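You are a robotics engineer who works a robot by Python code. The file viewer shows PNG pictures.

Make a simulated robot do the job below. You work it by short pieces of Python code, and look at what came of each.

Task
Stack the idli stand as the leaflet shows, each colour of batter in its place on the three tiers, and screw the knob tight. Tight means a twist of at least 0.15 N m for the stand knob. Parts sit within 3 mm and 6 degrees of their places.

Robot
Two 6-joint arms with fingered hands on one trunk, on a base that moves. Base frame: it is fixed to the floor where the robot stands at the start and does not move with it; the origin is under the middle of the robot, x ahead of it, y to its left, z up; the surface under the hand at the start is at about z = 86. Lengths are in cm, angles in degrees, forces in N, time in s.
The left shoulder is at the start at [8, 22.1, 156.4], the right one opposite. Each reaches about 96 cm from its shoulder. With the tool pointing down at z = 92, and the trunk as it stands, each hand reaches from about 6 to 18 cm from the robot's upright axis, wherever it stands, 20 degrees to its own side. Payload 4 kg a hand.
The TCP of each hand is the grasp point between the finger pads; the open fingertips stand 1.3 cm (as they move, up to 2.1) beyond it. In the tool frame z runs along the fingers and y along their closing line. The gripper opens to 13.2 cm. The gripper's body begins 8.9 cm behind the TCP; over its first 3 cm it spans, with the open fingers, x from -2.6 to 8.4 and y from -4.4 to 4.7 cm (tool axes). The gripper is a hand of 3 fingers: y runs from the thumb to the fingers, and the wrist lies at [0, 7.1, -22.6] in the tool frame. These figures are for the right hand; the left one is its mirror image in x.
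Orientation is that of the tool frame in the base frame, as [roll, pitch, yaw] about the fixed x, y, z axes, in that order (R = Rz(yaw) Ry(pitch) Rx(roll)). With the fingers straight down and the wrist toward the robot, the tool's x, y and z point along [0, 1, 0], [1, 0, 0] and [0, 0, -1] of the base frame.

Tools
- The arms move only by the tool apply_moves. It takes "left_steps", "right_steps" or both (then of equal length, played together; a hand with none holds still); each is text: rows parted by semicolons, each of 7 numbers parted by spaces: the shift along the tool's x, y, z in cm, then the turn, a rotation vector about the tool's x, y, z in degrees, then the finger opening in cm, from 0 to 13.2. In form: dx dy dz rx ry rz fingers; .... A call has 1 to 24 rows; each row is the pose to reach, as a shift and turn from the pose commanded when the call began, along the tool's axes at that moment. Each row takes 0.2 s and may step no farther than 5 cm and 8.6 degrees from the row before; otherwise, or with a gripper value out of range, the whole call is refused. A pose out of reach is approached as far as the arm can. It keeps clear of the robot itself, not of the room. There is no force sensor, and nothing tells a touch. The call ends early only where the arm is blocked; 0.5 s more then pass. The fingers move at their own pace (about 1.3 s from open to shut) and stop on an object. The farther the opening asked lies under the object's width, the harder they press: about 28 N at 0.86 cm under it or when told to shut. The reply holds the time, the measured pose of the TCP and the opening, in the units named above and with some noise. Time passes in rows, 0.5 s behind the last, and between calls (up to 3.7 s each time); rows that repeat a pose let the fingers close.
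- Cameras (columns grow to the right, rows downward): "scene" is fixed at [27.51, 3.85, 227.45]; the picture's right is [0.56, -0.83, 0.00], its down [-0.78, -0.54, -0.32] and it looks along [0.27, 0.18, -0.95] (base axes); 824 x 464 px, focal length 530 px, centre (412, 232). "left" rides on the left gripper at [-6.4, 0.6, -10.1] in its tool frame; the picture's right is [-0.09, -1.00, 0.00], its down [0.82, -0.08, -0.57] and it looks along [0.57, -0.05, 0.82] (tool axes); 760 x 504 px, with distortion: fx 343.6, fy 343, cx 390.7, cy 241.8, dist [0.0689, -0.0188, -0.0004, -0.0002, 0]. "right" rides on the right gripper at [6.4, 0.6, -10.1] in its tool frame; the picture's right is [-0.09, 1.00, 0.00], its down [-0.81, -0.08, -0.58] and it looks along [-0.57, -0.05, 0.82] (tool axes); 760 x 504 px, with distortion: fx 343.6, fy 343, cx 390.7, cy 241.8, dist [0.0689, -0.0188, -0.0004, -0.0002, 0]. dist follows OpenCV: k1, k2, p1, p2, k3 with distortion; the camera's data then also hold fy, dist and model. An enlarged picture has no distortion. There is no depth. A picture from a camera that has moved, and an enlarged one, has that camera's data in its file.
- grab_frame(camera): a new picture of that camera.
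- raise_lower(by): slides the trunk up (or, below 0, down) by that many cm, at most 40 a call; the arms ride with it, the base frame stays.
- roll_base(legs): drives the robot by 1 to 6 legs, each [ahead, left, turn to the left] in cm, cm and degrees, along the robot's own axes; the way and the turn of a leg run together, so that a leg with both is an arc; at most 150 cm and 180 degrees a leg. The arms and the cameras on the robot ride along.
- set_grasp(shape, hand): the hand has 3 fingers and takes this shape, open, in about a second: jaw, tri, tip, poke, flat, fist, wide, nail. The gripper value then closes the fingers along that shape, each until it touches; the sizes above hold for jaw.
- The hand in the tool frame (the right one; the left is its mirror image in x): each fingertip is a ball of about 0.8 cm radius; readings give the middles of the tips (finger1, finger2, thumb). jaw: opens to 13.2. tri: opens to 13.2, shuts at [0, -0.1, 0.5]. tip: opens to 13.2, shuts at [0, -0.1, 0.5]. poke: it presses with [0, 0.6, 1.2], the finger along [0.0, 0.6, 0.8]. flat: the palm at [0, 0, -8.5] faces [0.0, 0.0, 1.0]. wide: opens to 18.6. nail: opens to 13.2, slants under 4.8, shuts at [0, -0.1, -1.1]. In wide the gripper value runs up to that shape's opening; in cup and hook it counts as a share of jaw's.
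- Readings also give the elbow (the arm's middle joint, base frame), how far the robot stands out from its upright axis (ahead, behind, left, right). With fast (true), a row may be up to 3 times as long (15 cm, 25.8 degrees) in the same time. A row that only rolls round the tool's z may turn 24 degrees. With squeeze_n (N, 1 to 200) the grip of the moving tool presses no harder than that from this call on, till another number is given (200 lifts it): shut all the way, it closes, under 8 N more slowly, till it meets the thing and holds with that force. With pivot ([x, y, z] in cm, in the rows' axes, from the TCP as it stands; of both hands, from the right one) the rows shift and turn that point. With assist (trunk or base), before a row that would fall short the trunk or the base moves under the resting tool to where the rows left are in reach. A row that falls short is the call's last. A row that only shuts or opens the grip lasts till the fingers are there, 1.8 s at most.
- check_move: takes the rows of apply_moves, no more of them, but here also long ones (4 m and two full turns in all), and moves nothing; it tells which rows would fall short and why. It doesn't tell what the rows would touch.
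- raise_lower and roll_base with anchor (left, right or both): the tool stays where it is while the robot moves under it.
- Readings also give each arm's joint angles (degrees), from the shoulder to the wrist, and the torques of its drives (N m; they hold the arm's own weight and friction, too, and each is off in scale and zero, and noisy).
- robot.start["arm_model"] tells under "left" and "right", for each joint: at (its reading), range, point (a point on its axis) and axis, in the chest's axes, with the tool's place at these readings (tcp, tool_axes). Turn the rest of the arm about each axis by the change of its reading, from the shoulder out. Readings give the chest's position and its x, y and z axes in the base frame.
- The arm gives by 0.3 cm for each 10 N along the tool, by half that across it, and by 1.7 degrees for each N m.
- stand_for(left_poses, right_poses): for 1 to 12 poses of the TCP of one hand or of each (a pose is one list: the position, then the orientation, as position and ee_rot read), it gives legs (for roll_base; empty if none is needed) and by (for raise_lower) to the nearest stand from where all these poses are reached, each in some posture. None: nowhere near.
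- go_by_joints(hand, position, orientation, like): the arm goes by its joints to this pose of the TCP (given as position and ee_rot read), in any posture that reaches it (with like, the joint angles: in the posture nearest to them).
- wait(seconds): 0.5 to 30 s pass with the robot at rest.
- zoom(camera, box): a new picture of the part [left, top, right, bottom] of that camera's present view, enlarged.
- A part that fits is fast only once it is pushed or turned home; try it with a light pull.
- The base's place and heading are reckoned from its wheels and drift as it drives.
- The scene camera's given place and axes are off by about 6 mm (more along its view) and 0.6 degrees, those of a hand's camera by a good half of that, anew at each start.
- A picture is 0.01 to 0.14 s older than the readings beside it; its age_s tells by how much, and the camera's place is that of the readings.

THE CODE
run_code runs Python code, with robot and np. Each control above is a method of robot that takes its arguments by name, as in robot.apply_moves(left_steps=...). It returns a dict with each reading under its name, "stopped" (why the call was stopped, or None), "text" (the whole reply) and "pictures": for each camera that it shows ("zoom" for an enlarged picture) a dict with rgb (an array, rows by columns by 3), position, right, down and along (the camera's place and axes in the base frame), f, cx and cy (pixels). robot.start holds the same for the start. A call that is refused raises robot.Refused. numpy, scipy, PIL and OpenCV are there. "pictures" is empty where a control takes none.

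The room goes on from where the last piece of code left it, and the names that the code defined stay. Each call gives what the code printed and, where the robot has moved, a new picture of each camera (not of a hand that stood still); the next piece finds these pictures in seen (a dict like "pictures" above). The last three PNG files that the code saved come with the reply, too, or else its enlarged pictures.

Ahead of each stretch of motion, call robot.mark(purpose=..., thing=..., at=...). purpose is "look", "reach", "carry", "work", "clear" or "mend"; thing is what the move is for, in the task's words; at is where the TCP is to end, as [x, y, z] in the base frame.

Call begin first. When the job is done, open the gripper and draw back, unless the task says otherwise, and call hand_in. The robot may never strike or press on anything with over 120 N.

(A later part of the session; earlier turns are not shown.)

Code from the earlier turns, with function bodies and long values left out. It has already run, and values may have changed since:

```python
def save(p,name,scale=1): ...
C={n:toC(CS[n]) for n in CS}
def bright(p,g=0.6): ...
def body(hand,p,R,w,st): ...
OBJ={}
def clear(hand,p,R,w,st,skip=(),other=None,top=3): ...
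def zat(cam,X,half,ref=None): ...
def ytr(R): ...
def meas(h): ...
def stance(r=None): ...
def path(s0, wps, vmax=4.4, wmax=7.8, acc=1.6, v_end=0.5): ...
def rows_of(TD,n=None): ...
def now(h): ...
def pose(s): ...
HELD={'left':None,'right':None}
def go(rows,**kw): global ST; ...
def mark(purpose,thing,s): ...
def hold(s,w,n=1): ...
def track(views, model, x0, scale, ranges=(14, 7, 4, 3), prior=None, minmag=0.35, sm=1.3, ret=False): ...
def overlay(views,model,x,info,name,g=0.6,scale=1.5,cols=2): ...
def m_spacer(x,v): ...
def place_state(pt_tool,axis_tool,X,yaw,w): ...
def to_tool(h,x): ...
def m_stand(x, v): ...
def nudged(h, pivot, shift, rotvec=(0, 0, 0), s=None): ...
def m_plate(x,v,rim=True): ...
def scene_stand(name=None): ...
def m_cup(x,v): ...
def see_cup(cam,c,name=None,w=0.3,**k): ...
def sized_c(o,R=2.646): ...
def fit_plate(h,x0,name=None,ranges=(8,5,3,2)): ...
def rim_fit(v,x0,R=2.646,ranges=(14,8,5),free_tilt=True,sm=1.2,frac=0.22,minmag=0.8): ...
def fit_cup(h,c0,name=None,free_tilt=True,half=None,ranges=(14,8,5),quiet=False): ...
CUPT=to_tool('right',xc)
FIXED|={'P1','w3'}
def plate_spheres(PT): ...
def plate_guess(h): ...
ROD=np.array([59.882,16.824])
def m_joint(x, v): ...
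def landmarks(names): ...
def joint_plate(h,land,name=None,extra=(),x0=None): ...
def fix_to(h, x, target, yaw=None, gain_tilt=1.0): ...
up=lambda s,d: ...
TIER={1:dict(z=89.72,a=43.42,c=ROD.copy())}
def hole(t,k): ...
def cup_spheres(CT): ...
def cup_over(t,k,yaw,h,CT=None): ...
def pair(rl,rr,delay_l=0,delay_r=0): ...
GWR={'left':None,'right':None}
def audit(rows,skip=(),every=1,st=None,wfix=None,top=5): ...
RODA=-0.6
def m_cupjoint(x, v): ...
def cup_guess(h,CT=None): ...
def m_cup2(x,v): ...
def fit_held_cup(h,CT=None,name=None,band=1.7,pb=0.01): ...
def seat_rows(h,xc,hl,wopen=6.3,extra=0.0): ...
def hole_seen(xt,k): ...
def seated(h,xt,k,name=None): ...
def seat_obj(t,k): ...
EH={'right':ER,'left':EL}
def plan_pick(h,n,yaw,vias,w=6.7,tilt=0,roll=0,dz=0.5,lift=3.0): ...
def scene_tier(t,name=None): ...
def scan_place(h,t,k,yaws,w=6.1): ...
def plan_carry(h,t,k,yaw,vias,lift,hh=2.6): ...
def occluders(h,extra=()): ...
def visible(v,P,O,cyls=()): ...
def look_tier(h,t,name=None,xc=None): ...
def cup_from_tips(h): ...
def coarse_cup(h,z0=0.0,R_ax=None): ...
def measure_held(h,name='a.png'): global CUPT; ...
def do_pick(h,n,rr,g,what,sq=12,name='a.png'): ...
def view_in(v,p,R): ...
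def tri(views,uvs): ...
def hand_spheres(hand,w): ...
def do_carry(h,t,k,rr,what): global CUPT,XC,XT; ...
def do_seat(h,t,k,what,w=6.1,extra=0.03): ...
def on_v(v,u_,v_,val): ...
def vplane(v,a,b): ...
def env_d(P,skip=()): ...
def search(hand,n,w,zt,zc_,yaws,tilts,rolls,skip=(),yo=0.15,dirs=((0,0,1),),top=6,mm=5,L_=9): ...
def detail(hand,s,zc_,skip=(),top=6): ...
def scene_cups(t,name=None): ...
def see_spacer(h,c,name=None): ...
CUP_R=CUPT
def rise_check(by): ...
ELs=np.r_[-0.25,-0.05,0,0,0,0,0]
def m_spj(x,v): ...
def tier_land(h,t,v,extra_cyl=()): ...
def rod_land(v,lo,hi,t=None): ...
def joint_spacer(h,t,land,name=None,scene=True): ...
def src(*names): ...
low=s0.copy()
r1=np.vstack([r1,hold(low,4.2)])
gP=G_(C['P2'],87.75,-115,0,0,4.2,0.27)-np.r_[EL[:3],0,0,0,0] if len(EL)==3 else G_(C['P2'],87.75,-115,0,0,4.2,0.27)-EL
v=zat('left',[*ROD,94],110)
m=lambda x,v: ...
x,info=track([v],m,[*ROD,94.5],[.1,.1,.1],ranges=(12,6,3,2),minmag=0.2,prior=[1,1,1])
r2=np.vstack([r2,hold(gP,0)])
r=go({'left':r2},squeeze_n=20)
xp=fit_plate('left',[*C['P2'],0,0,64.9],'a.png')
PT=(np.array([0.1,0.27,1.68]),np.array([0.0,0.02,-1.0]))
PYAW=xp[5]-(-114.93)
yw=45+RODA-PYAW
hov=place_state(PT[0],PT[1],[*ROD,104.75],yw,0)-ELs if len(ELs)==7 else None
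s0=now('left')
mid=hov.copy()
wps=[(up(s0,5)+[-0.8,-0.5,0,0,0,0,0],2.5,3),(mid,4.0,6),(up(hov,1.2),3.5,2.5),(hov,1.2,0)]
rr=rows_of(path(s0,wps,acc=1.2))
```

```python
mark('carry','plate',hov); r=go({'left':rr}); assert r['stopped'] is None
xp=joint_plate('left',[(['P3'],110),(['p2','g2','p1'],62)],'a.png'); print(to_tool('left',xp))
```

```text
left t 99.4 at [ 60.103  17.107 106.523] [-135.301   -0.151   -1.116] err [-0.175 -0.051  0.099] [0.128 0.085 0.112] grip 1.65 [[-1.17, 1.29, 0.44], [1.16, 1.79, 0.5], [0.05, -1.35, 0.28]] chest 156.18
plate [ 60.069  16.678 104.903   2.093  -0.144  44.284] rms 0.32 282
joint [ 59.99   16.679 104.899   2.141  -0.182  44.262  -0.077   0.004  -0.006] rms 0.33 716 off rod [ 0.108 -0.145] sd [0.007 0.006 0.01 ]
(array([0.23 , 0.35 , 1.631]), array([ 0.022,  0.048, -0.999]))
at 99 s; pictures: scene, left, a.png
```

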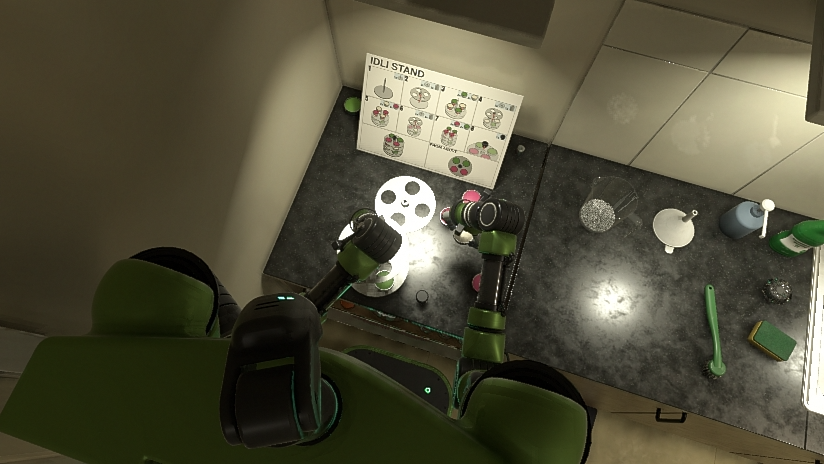

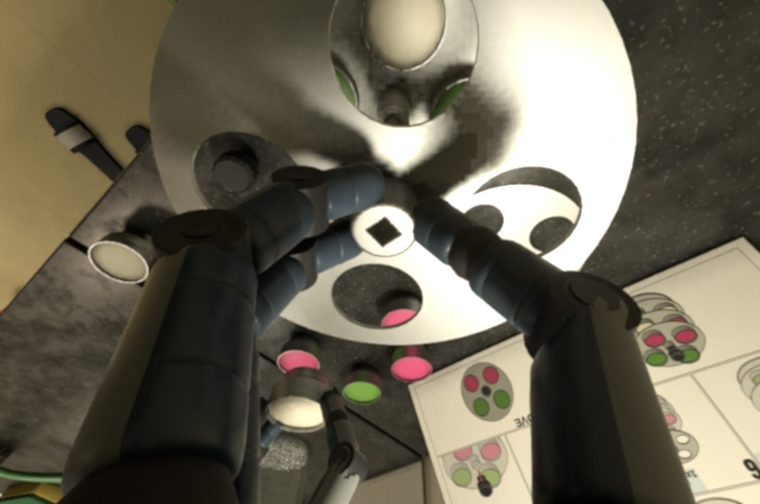

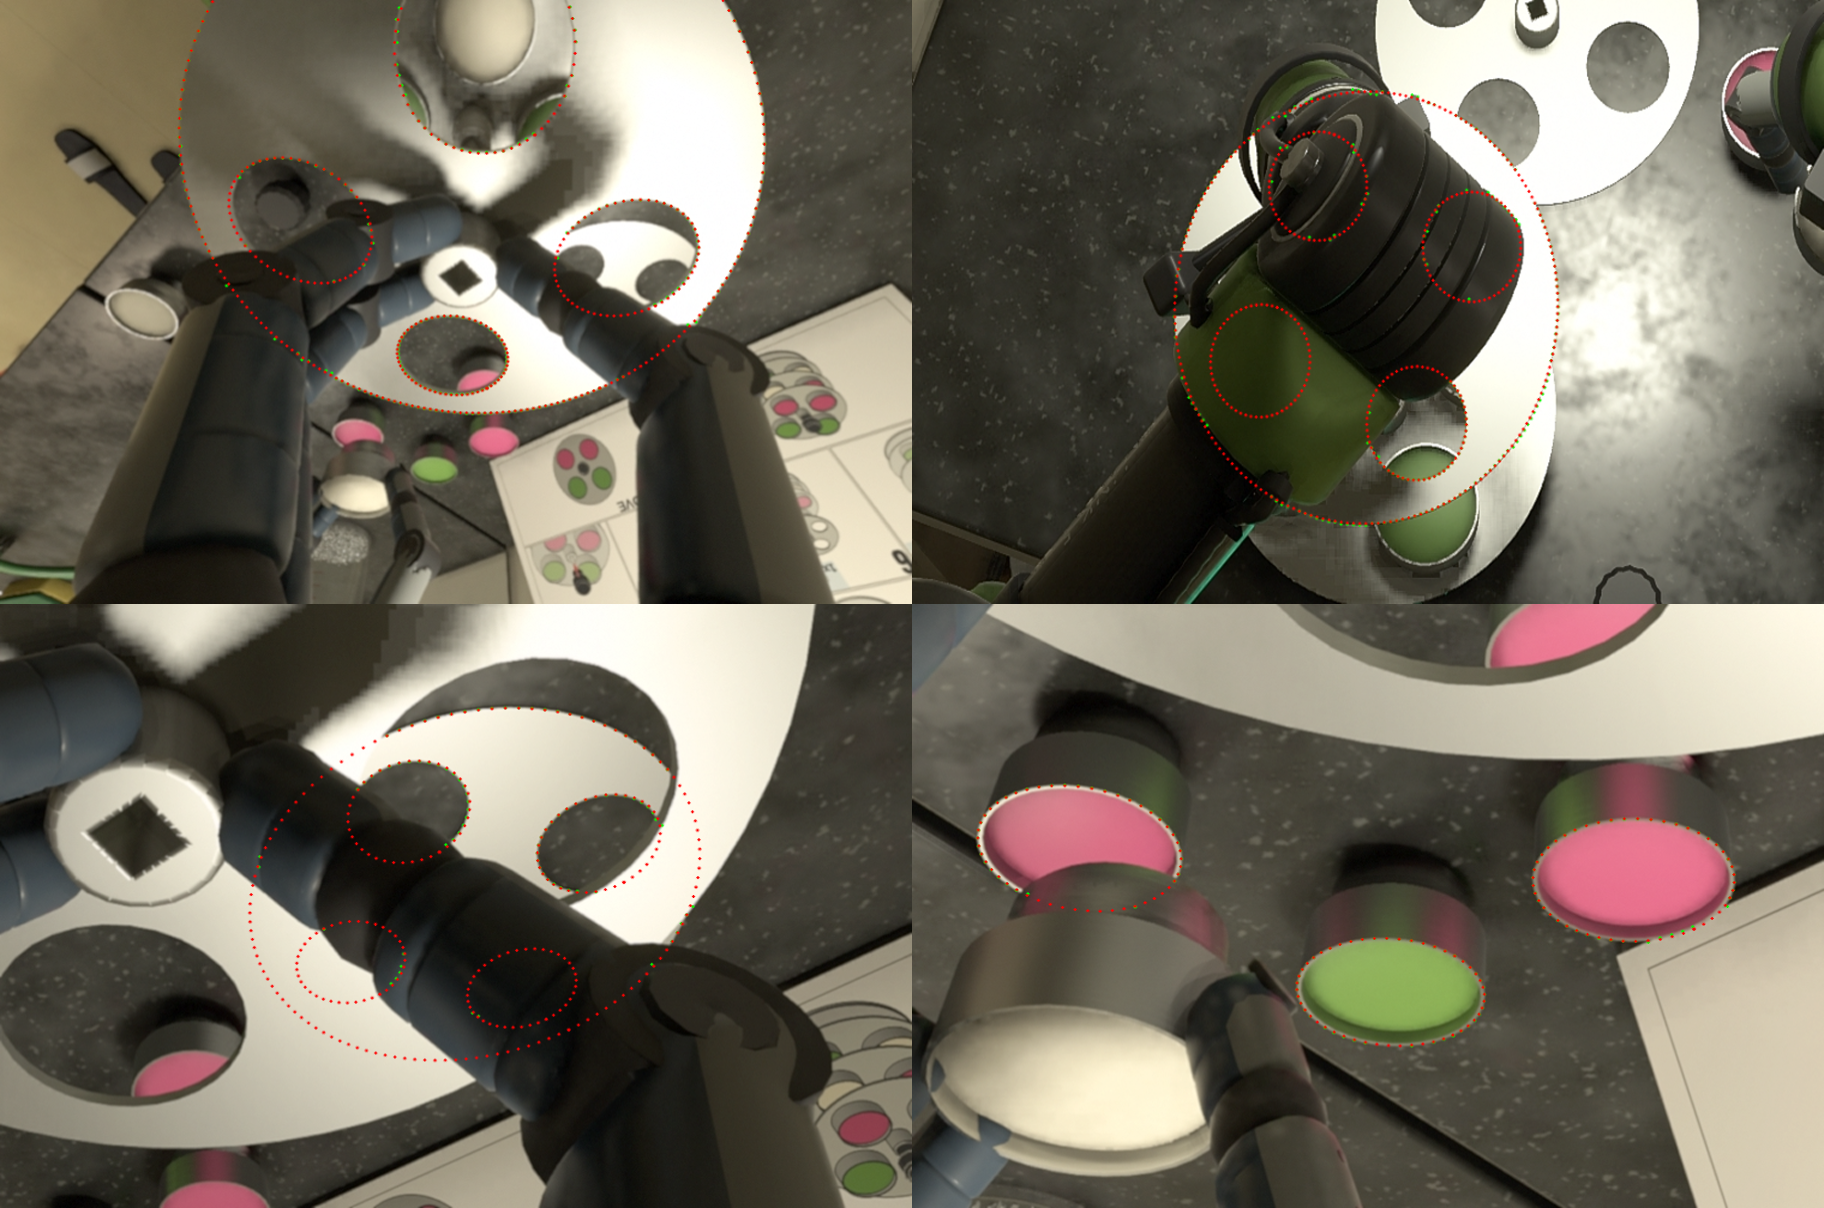

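```python
PT=to_tool('left',xp); PYAW=xp[5]-ytr(meas('left')[1])[0]; HELD['left']=plate_spheres(PT)
a=fix_to('left',xp,[*ROD,104.0],45+RODA); b=up(a,-1.85)
rr=rows_of(path(now('left'),[(a,0.6,0),(b,0.6,0)],v_end=0.3)); print(rr)
mark('carry','plate',b); r=go({'left':rr}); assert r['stopped'] is None
xp=joint_plate('left',[(['P3'],110),(['p2','g2','p1'],62)],'a.png'); print(to_tool('left',xp))
```

```text
[[  60.234   17.246  106.035 -135.346    0.592   -1.839    0.   ]
 [  60.19    17.333  105.646 -135.279    1.184   -2.533    0.   ]
 [  60.174   17.364  105.176 -135.255    1.395   -2.78     0.   ]
 [  60.174   17.364  104.66  -135.255    1.395   -2.78     0.   ]
 [  60.174   17.364  104.145 -135.255    1.395   -2.78     0.   ]
 [  60.174   17.364  103.658 -135.255    1.395   -2.78     0.   ]]
left t 101.1 at [ 60.149  17.412 103.797] [-135.313    1.262   -2.629] err [-0.024  0.048  0.139] [ 0.201 -0.015 -0.054] grip 1.67 [[-1.17, 1.29, 0.44], [1.16, 1.79, 0.5], [0.05, -1.35, 0.28]] chest 156.18
plate [ 60.102  16.912 102.194  -0.077  -0.204  44.457] rms 0.46 275
joint [ 59.872  16.888 102.087  -0.477   0.164  44.265  -0.269  -0.056  -0.108] rms 0.5 743 off rod [-0.01   0.064] sd [0.008 0.007 0.01 ]
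(array([0.139, 0.486, 1.737]), array([ 0.018,  0.038, -0.999]))
at 101 s; pictures: scene, left, a.png
```

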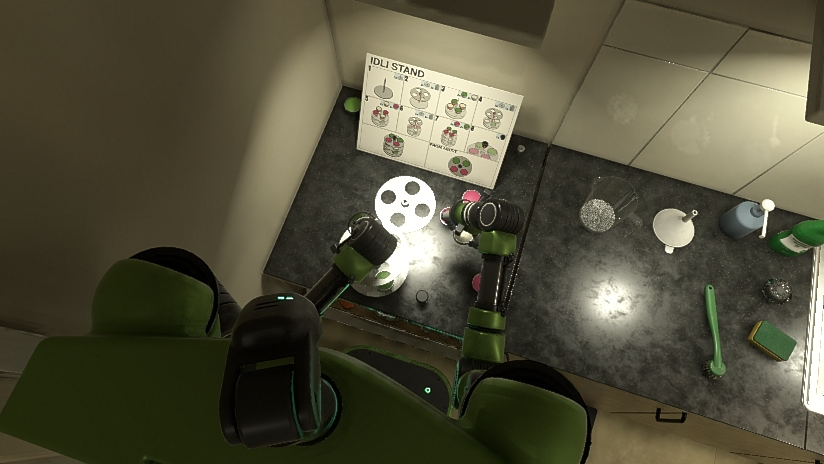

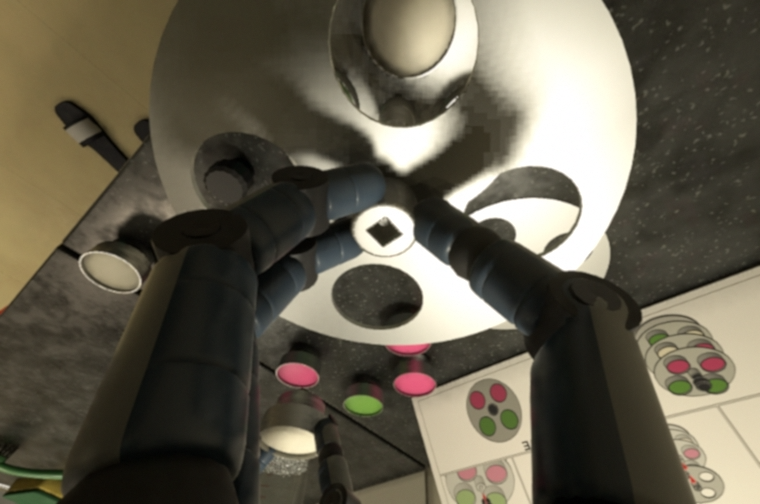

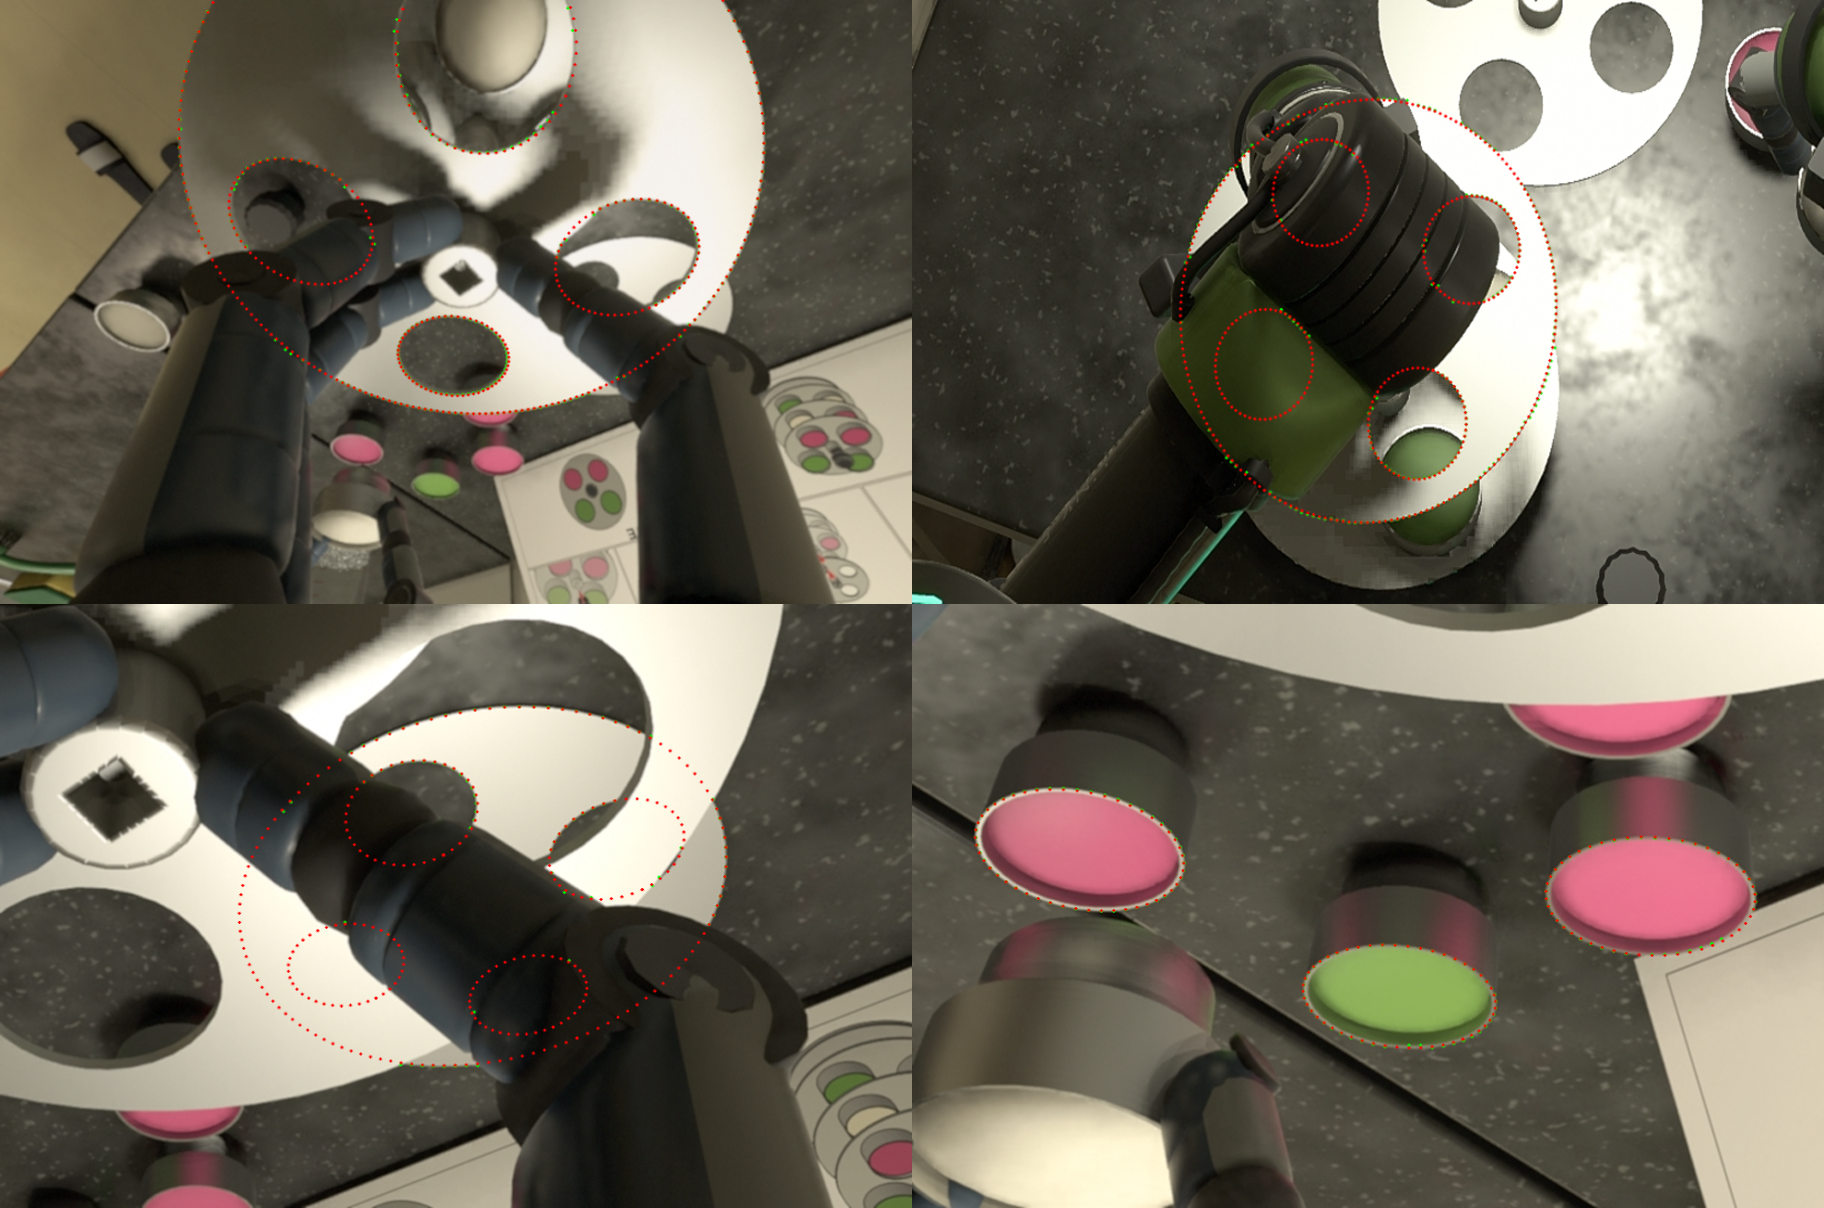

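```python
XS=[joint_plate('left',[(['P3'],110),(['p2','g2','p1'],62)],x0=xp[:6]) for i in range(4)]
print(np.mean(XS,0),np.mean(XS,0)[:2]-ROD)
```

```text
plate [ 60.103  16.911 102.195  -0.062  -0.212  44.45 ] rms 0.44 275
joint [ 59.872  16.888 102.088  -0.468   0.166  44.262  -0.27   -0.055  -0.107] rms 0.53 746 off rod [-0.01   0.064] sd [0.008 0.007 0.01 ]
plate [ 60.103  16.912 102.195  -0.084  -0.202  44.45 ] rms 0.46 277
joint [ 59.872  16.888 102.088  -0.468   0.162  44.259  -0.269  -0.056  -0.108] rms 0.53 750 off rod [-0.01   0.064] sd [0.008 0.007 0.01 ]
plate [ 60.102  16.912 102.194  -0.076  -0.201  44.452] rms 0.44 273
joint [ 59.873  16.888 102.087  -0.48    0.164  44.266  -0.269  -0.056  -0.108] rms 0.52 748 off rod [-0.009  0.064] sd [0.008 0.007 0.01 ]
plate [ 60.102  16.911 102.194  -0.06   -0.206  44.457] rms 0.46 278
joint [ 59.873  16.888 102.091  -0.452   0.162  44.255  -0.27   -0.055  -0.107] rms 0.53 748 off rod [-0.009  0.064] sd [0.008 0.007 0.01 ]
[ 59.873  16.888 102.089  -0.467   0.163  44.26   -0.27   -0.056  -0.107] [-0.009  0.064]
at 101 s; pictures: 557_zoom.png, 558_zoom.png, 559_zoom.png
```

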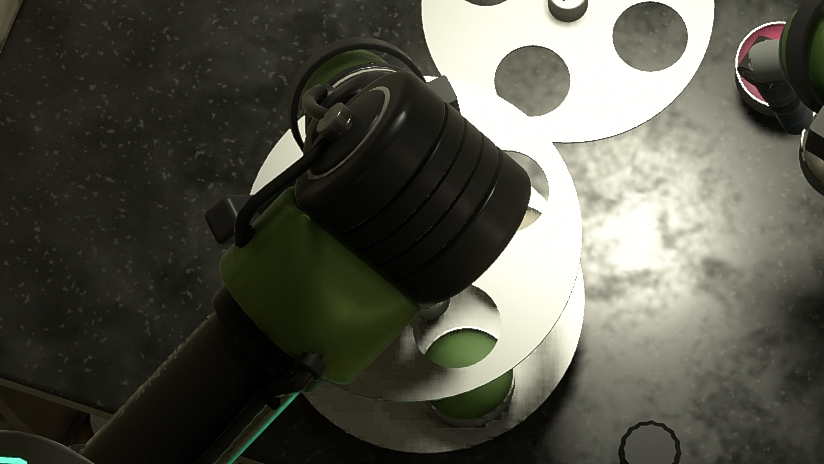

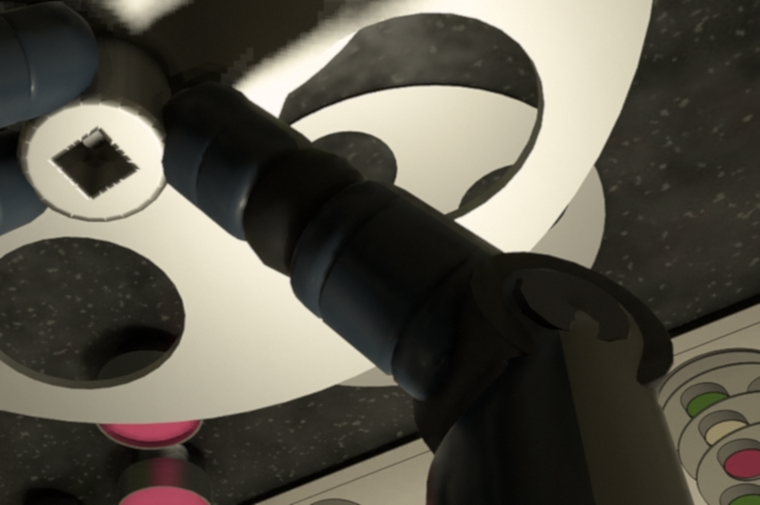

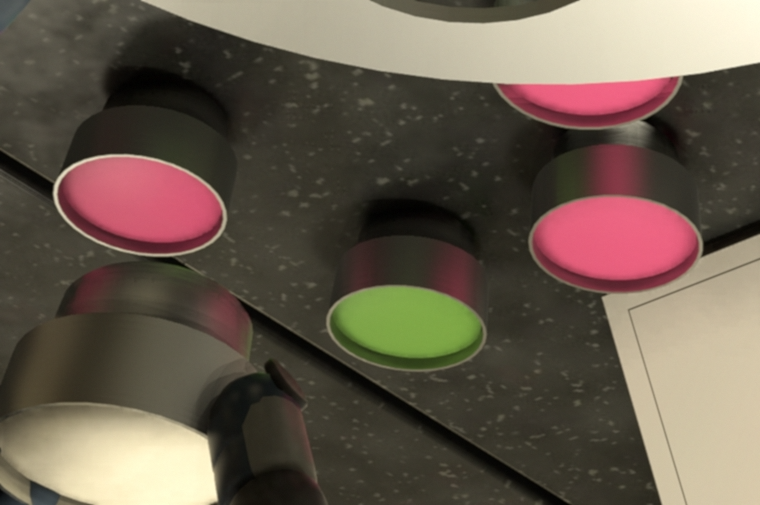

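```python
a=nudged('left',xp[:3],[0.005,-0.045,-0.25],[0.3,0,0.05]); b=up(a,-1.1)
rr=rows_of(path(now('left'),[(a,0.4,0),(b,0.35,0)],v_end=0.3)); print(rr)
mark('carry','plate',b); r=go({'left':rr}); assert r['stopped'] is None
xq=fit_plate('left',plate_guess('left'),'a.png'); print(to_tool('left',xq), PT)
```

```text
[[  60.178   17.311  103.301 -135.21     1.182   -2.569    0.   ]
 [  60.178   17.311  102.97  -135.21     1.182   -2.569    0.   ]
 [  60.178   17.311  102.64  -135.21     1.182   -2.569    0.   ]
 [  60.178   17.311  102.31  -135.21     1.182   -2.569    0.   ]]
left t 102.3 at [ 59.975  17.283 102.371] [-135.347    1.217   -2.65 ] err [-0.203 -0.028  0.061] [-0.082  0.033 -0.139] grip 1.67 [[-1.17, 1.29, 0.44], [1.16, 1.79, 0.5], [0.05, -1.35, 0.28]] chest 156.15
plate [ 59.905  16.803 100.77    0.648   0.629  44.413] rms 0.45 275
(array([0.259, 0.313, 1.624]), array([ 0.037,  0.046, -0.998])) (array([0.23 , 0.35 , 1.631]), array([ 0.022,  0.048, -0.999]))
at 102 s; pictures: scene, left, a.png
```

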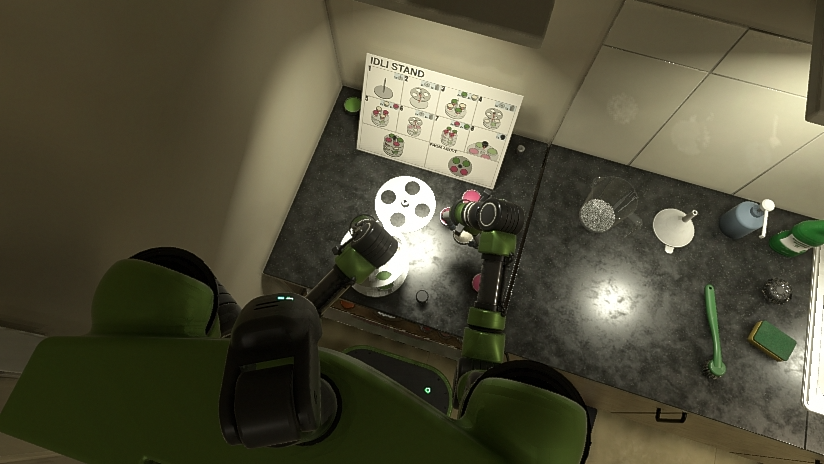

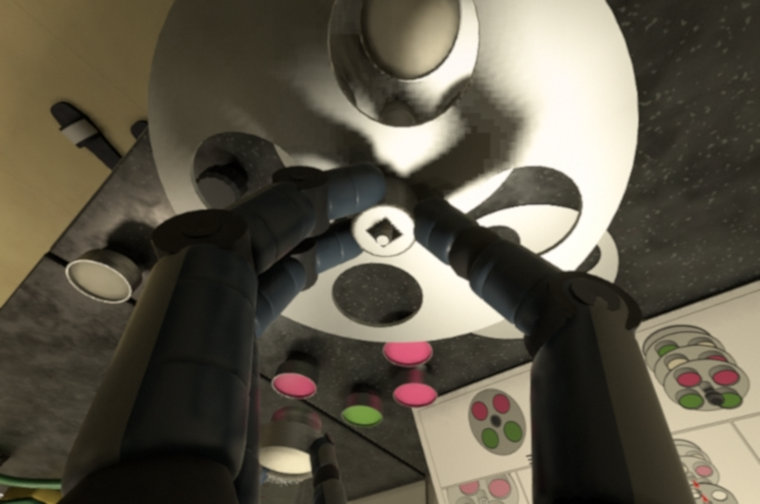

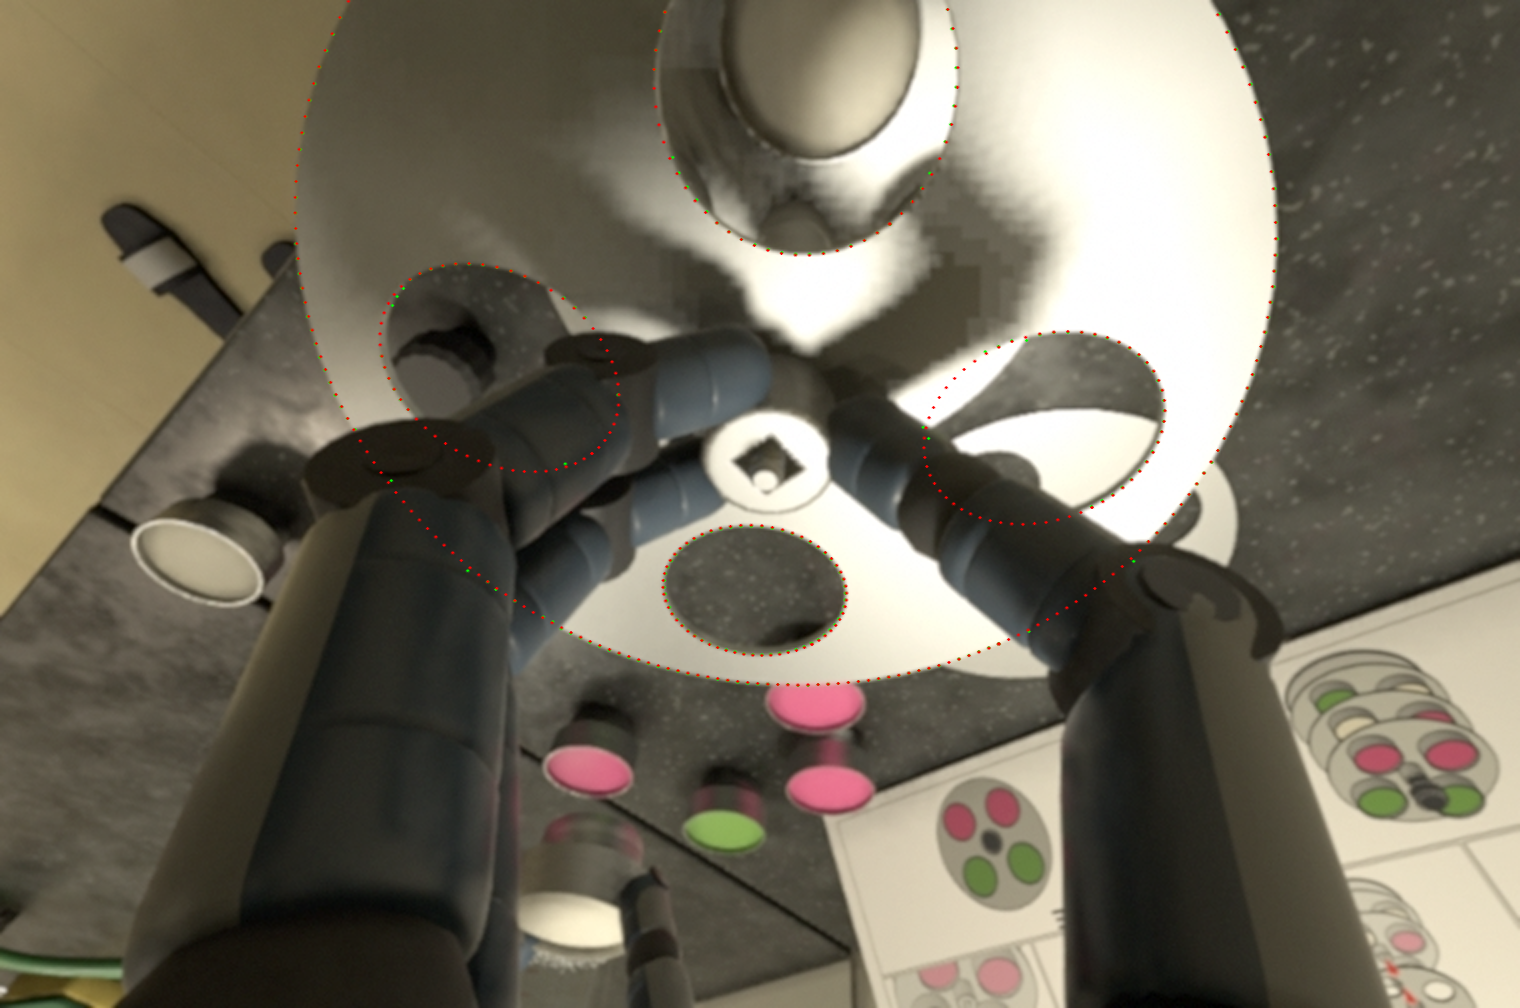

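```python
a=nudged('left',xq[:3],[0,0,-2.0],[-0.3,-0.4,0]); b=up(a,-(100.77-94.70)+2.0)
rr=rows_of(path(now('left'),[(a,1.1,0),(b,1.3,0)],v_end=0.3)); print(rr)
mark('carry','plate',b); r=go({'left':rr}); assert r['stopped'] is None
PT=to_tool('left',xq)
xq=fit_plate('left',plate_guess('left'),'a.png'); print(to_tool('left',xq), PT)
```

```text
[[  60.173   17.315  101.399 -135.21     1.407   -2.536    0.   ]
 [  60.168   17.319  100.438 -135.211    1.645   -2.501    0.   ]
 [  60.168   17.319   99.333 -135.211    1.677   -2.496    0.   ]
 [  60.168   17.319   98.198 -135.211    1.677   -2.496    0.   ]
 [  60.168   17.319   97.062 -135.211    1.677   -2.496    0.   ]
 [  60.168   17.319   96.239 -135.211    1.677   -2.496    0.   ]]
left t 104.1 at [60.017 17.246 96.354] [-135.247    1.841   -2.531] err [-0.151 -0.073  0.115] [-0.141 -0.091 -0.036] grip 1.65 [[-1.26, 1.16, 0.45], [1.15, 1.7, 0.52], [-0.01, -1.38, 0.34]] chest 156.15
plate [ 59.92   16.745 100.752   2.097   1.559  44.167] rms 1.24 105
(array([ 0.429,  0.615, -4.364]), array([ 0.077,  0.05 , -0.996])) (array([ 0.378,  0.586, -4.384]), array([ 0.048,  0.044, -0.998]))
at 104 s; pictures: scene, left, a.png
```

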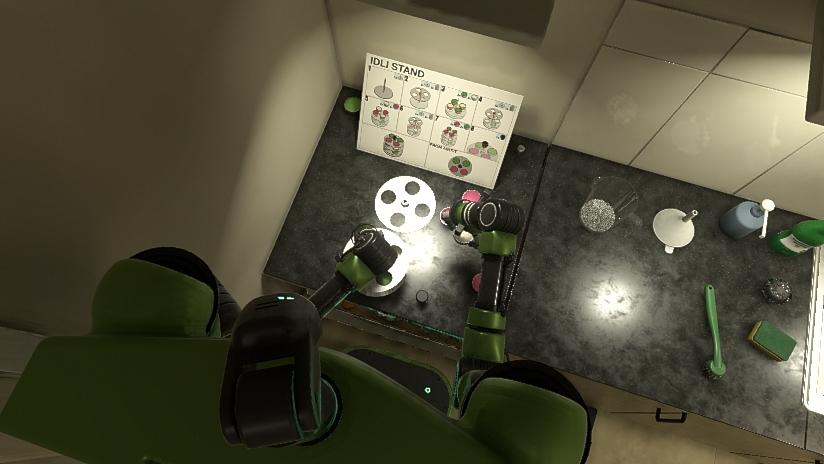

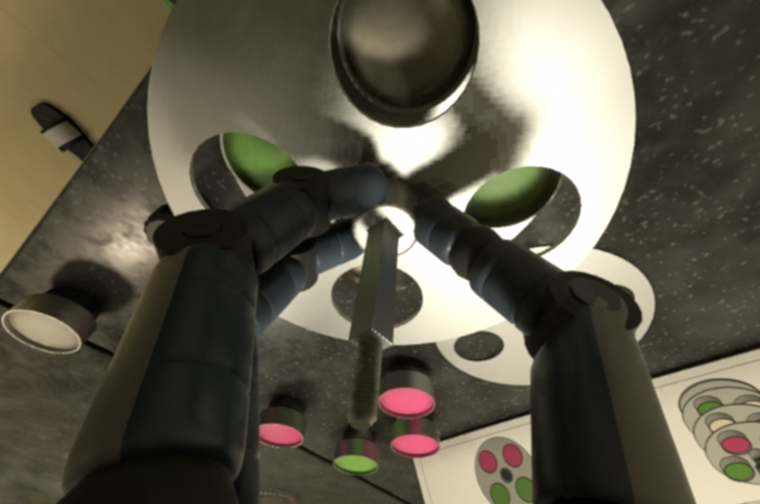

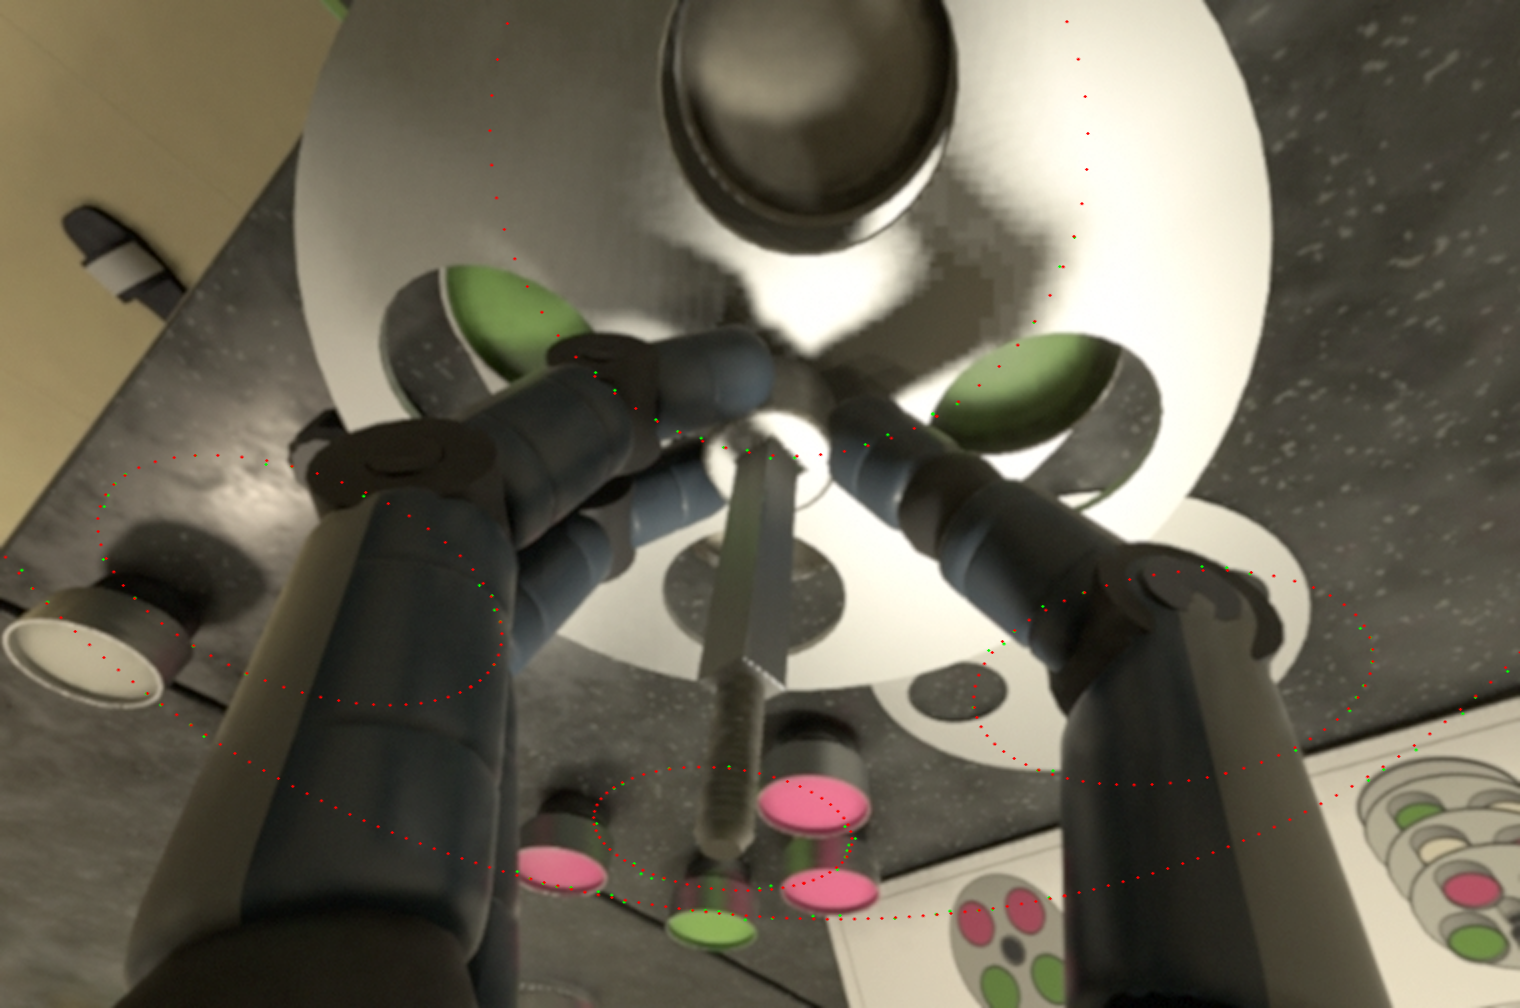

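```python
PT=(np.array([0.25,0.33,1.63]),np.array([0.03,0.046,-0.998]))
xq=fit_plate('left',plate_guess('left'),'a.png'); print(to_tool('left',xq))
TIER[2]=dict(z=94.70,a=44.2,c=np.array(ROD)); TIER[2]['x']=np.r_[ROD,94.70,0,0,44.2]
OBJ['tier2']=[(np.array([*ROD,0]),8.7,94.48,94.70),(np.array([*ROD,0]),1.2,94.7,96.68)]
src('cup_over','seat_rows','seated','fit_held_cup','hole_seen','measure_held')
print(CUPT,CUP_R)
```

```text
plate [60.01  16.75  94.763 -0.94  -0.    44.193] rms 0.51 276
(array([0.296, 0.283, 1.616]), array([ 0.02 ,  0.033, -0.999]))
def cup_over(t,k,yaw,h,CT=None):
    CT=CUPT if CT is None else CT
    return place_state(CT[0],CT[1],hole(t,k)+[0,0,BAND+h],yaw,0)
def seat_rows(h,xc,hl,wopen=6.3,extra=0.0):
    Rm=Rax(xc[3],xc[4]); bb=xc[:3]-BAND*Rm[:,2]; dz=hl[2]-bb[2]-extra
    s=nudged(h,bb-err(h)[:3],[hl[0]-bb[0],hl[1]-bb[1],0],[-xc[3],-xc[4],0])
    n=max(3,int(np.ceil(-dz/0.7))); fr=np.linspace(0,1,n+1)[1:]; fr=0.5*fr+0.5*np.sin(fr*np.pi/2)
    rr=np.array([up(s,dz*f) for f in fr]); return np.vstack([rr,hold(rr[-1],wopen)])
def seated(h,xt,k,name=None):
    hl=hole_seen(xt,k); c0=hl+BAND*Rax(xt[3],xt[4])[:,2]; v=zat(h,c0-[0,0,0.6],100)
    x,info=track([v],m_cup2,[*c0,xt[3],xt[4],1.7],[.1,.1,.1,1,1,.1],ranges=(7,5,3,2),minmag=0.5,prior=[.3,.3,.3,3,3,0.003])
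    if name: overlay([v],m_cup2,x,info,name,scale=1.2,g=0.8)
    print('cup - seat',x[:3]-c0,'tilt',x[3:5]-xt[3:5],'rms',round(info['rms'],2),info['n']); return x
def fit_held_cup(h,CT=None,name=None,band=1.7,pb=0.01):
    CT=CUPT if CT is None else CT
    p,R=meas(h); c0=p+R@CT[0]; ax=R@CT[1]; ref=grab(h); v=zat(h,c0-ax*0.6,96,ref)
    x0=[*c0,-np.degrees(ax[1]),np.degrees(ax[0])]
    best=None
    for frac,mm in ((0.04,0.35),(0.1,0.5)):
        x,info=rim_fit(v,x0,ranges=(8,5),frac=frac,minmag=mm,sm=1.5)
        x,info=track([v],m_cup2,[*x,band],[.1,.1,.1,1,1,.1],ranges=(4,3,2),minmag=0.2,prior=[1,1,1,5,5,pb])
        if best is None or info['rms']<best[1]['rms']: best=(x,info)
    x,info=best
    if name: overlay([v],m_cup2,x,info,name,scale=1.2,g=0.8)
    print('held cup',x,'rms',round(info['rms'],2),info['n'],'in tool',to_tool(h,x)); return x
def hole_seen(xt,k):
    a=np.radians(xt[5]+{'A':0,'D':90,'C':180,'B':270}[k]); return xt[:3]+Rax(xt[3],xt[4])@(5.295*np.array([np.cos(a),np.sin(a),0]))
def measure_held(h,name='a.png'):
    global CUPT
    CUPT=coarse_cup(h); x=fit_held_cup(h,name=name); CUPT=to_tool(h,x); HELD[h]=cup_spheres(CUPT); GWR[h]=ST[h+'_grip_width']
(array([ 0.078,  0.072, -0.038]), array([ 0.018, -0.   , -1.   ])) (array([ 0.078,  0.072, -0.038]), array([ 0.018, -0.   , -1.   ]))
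at 104 s; pictures: a.png
```

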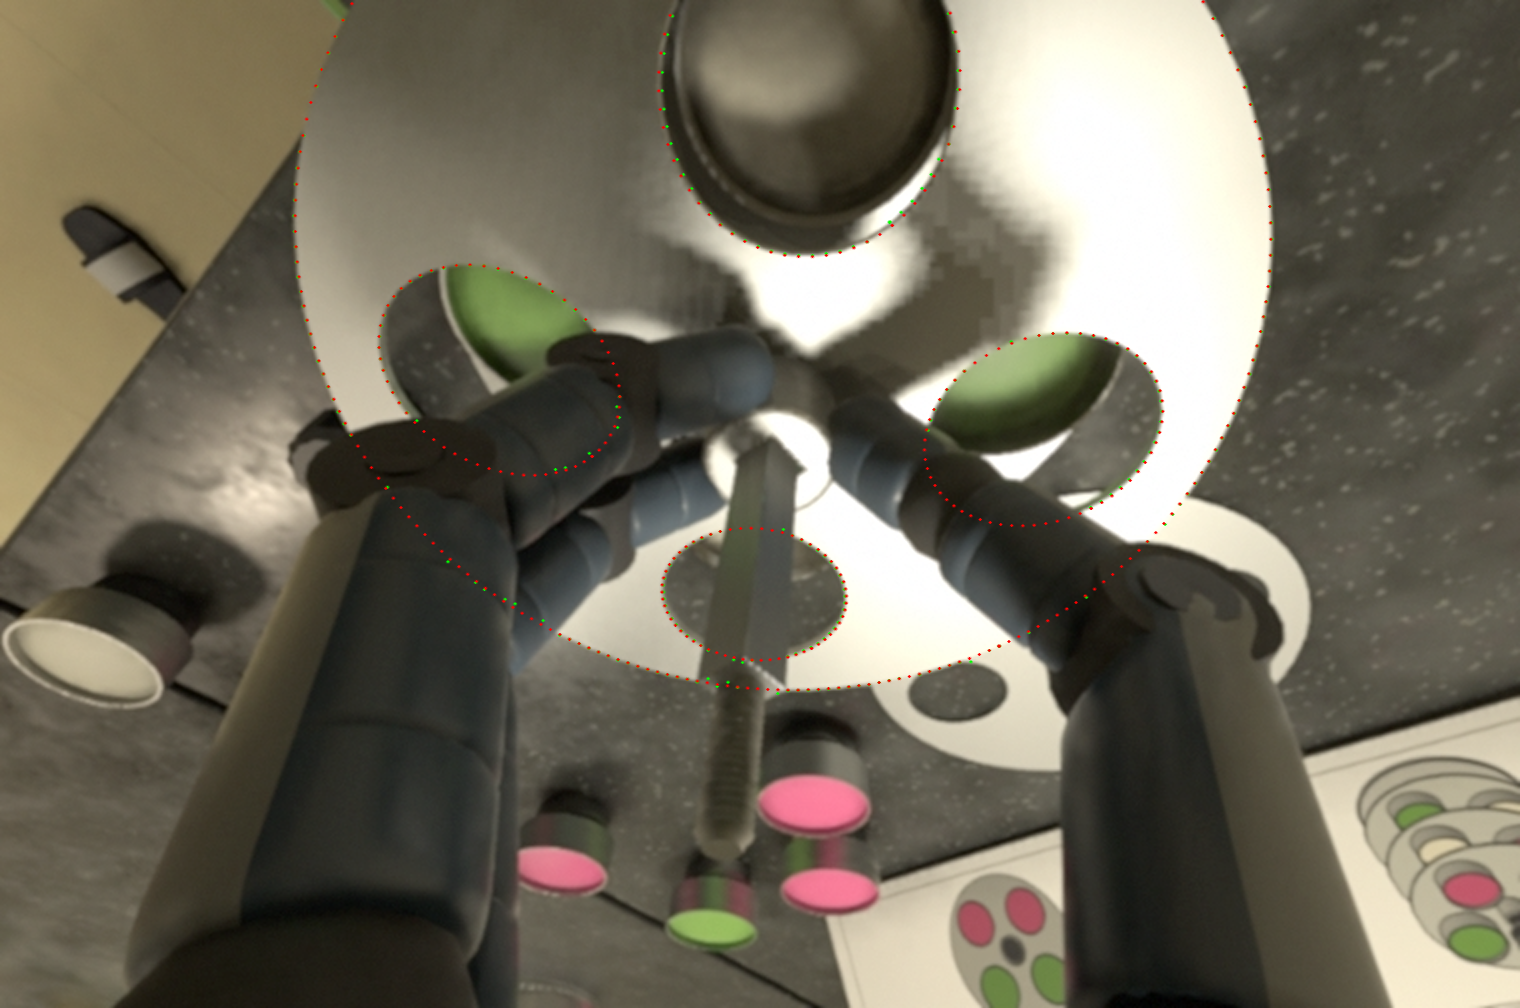

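```python
HELD['left']=None; GWR['left']=None
scan_place('right',2,'A',[-105,-95,-90,-85,-80,-72,-65])
s0=now('left'); o_=s0.copy(); o_[6]=4.2
WL=np.array([84,36,98.5,-125,0,0,6.0])
wl=[(np.array([62.6,15.2,101.5,-133,0,0,4.2]),3.5,3),(np.array([72,25,103,-129,0,0,5]),4.4,5),(WL,4.4,0)]
rl=np.vstack([hold(s0,4.2),rows_of(path(o_,wl))]); audit({'left':rl[1:]},skip=('table',),top=6); print(rl[:,:4])
```

```text
-105 (29, [(-0.25, 'rod', 'finger'), (3.79, 'c1B', 'tip')]) 27
-95 (40, [(0.59, 'rod', 'finger'), (3.83, 'c1B', 'tip')]) 38
-90 (45, [(1.02, 'rod', 'finger'), (3.83, 'c1A', 'tip')]) 42
-85 (43, [(1.39, 'rod', 'finger'), (3.78, 'c1B', 'tip')]) 40
-80 (41, [(1.77, 'rod', 'finger'), (3.75, 'c1B', 'tip')]) 37
-72 (36, [(2.34, 'rod', 'finger'), (3.74, 'c1B', 'tip')]) 33
-65 (32, [(2.78, 'rod', 'finger'), (3.75, 'c1B', 'tip')]) 28
left 11 rows; joint margin (20.6, 2, array([ -29.,   -5.,    0.,  112.,  -38.,  -94., -111.])) max step 7.0 
    [(0.44, 'tier2', 'tip', 0), (0.61, 'rod', 'tip', 2), (2.03, 'sp2', 'tip', 0), (4.59, 'c1A', 'tip', 0), (4.76, 'wallL', 'finger', 10), (6.83, 'tier1', 'tip', 1)]
[[  60.168   17.319   96.239 -135.211]
 [  60.695   16.86    97.379 -134.732]
 [  61.809   15.986   99.688 -133.744]
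 [  64.347   17.035  101.764 -132.26 ]
 [  67.157   19.951  102.227 -131.061]
 [  69.978   22.873  102.597 -129.874]
 [  72.871   25.736  102.408 -128.755]
 [  75.782   28.467  101.582 -127.739]
 [  78.681   31.124  100.495 -126.773]
 [  81.386   33.604   99.48  -125.871]
 [  83.181   35.249   98.807 -125.273]
 [  84.      36.      98.5   -125.   ]]
at 104 s; pictures: none, as the robot has not moved
```

```python
wl=[(np.array([62.9,14.6,101.5,-133,0,0,4.2]),3.5,3),(np.array([72,25,103,-129,0,0,5]),4.4,5),(WL,4.4,0)]
rl=np.vstack([hold(s0,4.2),rows_of(path(o_,wl))])
hovA=cup_over(2,'A',-80,2.6)-EH['right']
wr=[(np.array([68.5,13,102,-88,0.5,0,0]),3.6,4),(up(hovA,1.6),3.2,2.5),(hovA,1.5,0)]
rr_=rows_of(path(now('right'),wr,acc=1.2))
for d in (6,7,8):
    R_=np.vstack([np.tile(now('right'),(d,1)),rr_]); L_=np.vstack([rl,np.tile(rl[-1],(len(R_)-len(rl),1))])
    audit({'left':L_[1:],'right':R_[1:]},skip=('table',),top=4)
```

```text
left 15 rows; joint margin (20.2, 2, array([ -30.,   -5.,    0.,  111.,  -39.,  -95., -110.])) max step 7.0 
    [(0.45, 'tier2', 'tip', 0), (1.02, 'rod', 'tip', 0), (2.0, 'sp2', 'tip', 0), (3.78, 'otherarm', 'fore', 13)]
right 15 rows; joint margin (28.5, 4, array([ -9.,   4.,   0., 101.,  35., -87., 117.])) max step 4.0 
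    [(1.15, 'tier2', 'held', 14), (1.88, 'rod', 'tip', 14), (2.87, 'sp2', 'held', 14), (3.78, 'otherarm', 'flange', 13)]
left 16 rows; joint margin (20.2, 2, array([ -30.,   -5.,    0.,  111.,  -39.,  -95., -110.])) max step 7.0 
    [(0.45, 'tier2', 'tip', 0), (1.02, 'rod', 'tip', 0), (2.0, 'sp2', 'tip', 0), (3.78, 'otherarm', 'fore', 14)]
right 16 rows; joint margin (28.5, 5, array([ -9.,   4.,   0., 101.,  35., -87., 117.])) max step 4.0 
    [(1.15, 'tier2', 'held', 15), (1.88, 'rod', 'tip', 15), (2.87, 'sp2', 'held', 15), (3.78, 'otherarm', 'flange', 14)]
left 17 rows; joint margin (20.2, 2, array([ -30.,   -5.,    0.,  111.,  -39.,  -95., -110.])) max step 7.0 
    [(0.45, 'tier2', 'tip', 0), (1.02, 'rod', 'tip', 0), (2.0, 'sp2', 'tip', 0), (3.78, 'otherarm', 'fore', 15)]
right 17 rows; joint margin (28.5, 6, array([ -9.,   4.,   0., 101.,  35., -87., 117.])) max step 4.0 
    [(1.15, 'tier2', 'held', 16), (1.88, 'rod', 'tip', 16), (2.87, 'sp2', 'held', 16), (3.78, 'otherarm', 'flange', 15)]
at 104 s; pictures: none, as the robot has not moved
```

```python
Po=body('left',*pose(WL),6.0,stance())[0]
for k,yw in (('D',-90),('C',-68),('B',-115)):
    for hh in (0,4.5,8):
        s=cup_over(2,k,yw,hh); print(k,hh,clear('right',*pose(s),6.1,stance(),('table','tier2'),other=Po,top=3)[1])
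d=6
R_=np.vstack([np.tile(now('right'),(d,1)),rr_]); L_=np.vstack([rl,np.tile(rl[-1],(len(R_)-len(rl),1))])
```

```text
D 0 [(1.13, 'rod', 'finger'), (1.27, 'sp2', 'tip'), (3.62, 'tier1', 'tip')]
D 4.5 [(1.14, 'rod', 'tip'), (1.7, 'otherarm', 'flange'), (5.3, 'sp2', 'tip')]
D 8 [(-0.02, 'otherarm', 'flange'), (1.53, 'rod', 'tip'), (8.73, 'sp2', 'tip')]
C 0 [(2.97, 'rod', 'cam'), (3.7, 'sp2', 'tip'), (3.83, 'c1C', 'tip')]
C 4.5 [(3.93, 'rod', 'tip'), (6.48, 'sp2', 'tip'), (8.25, 'c1C', 'tip')]
C 8 [(4.24, 'rod', 'tip'), (6.6, 'otherarm', 'palm'), (9.52, 'sp2', 'tip')]
B 0 [(3.13, 'rod', 'palm'), (3.66, 'sp2', 'tip'), (3.82, 'c1B', 'tip')]
B 4.5 [(3.95, 'rod', 'tip'), (6.46, 'sp2', 'tip'), (8.24, 'c1B', 'tip')]
B 8 [(4.26, 'rod', 'tip'), (7.86, 'otherarm', 'band'), (9.51, 'sp2', 'tip')]
at 104 s; pictures: none, as the robot has not moved
```

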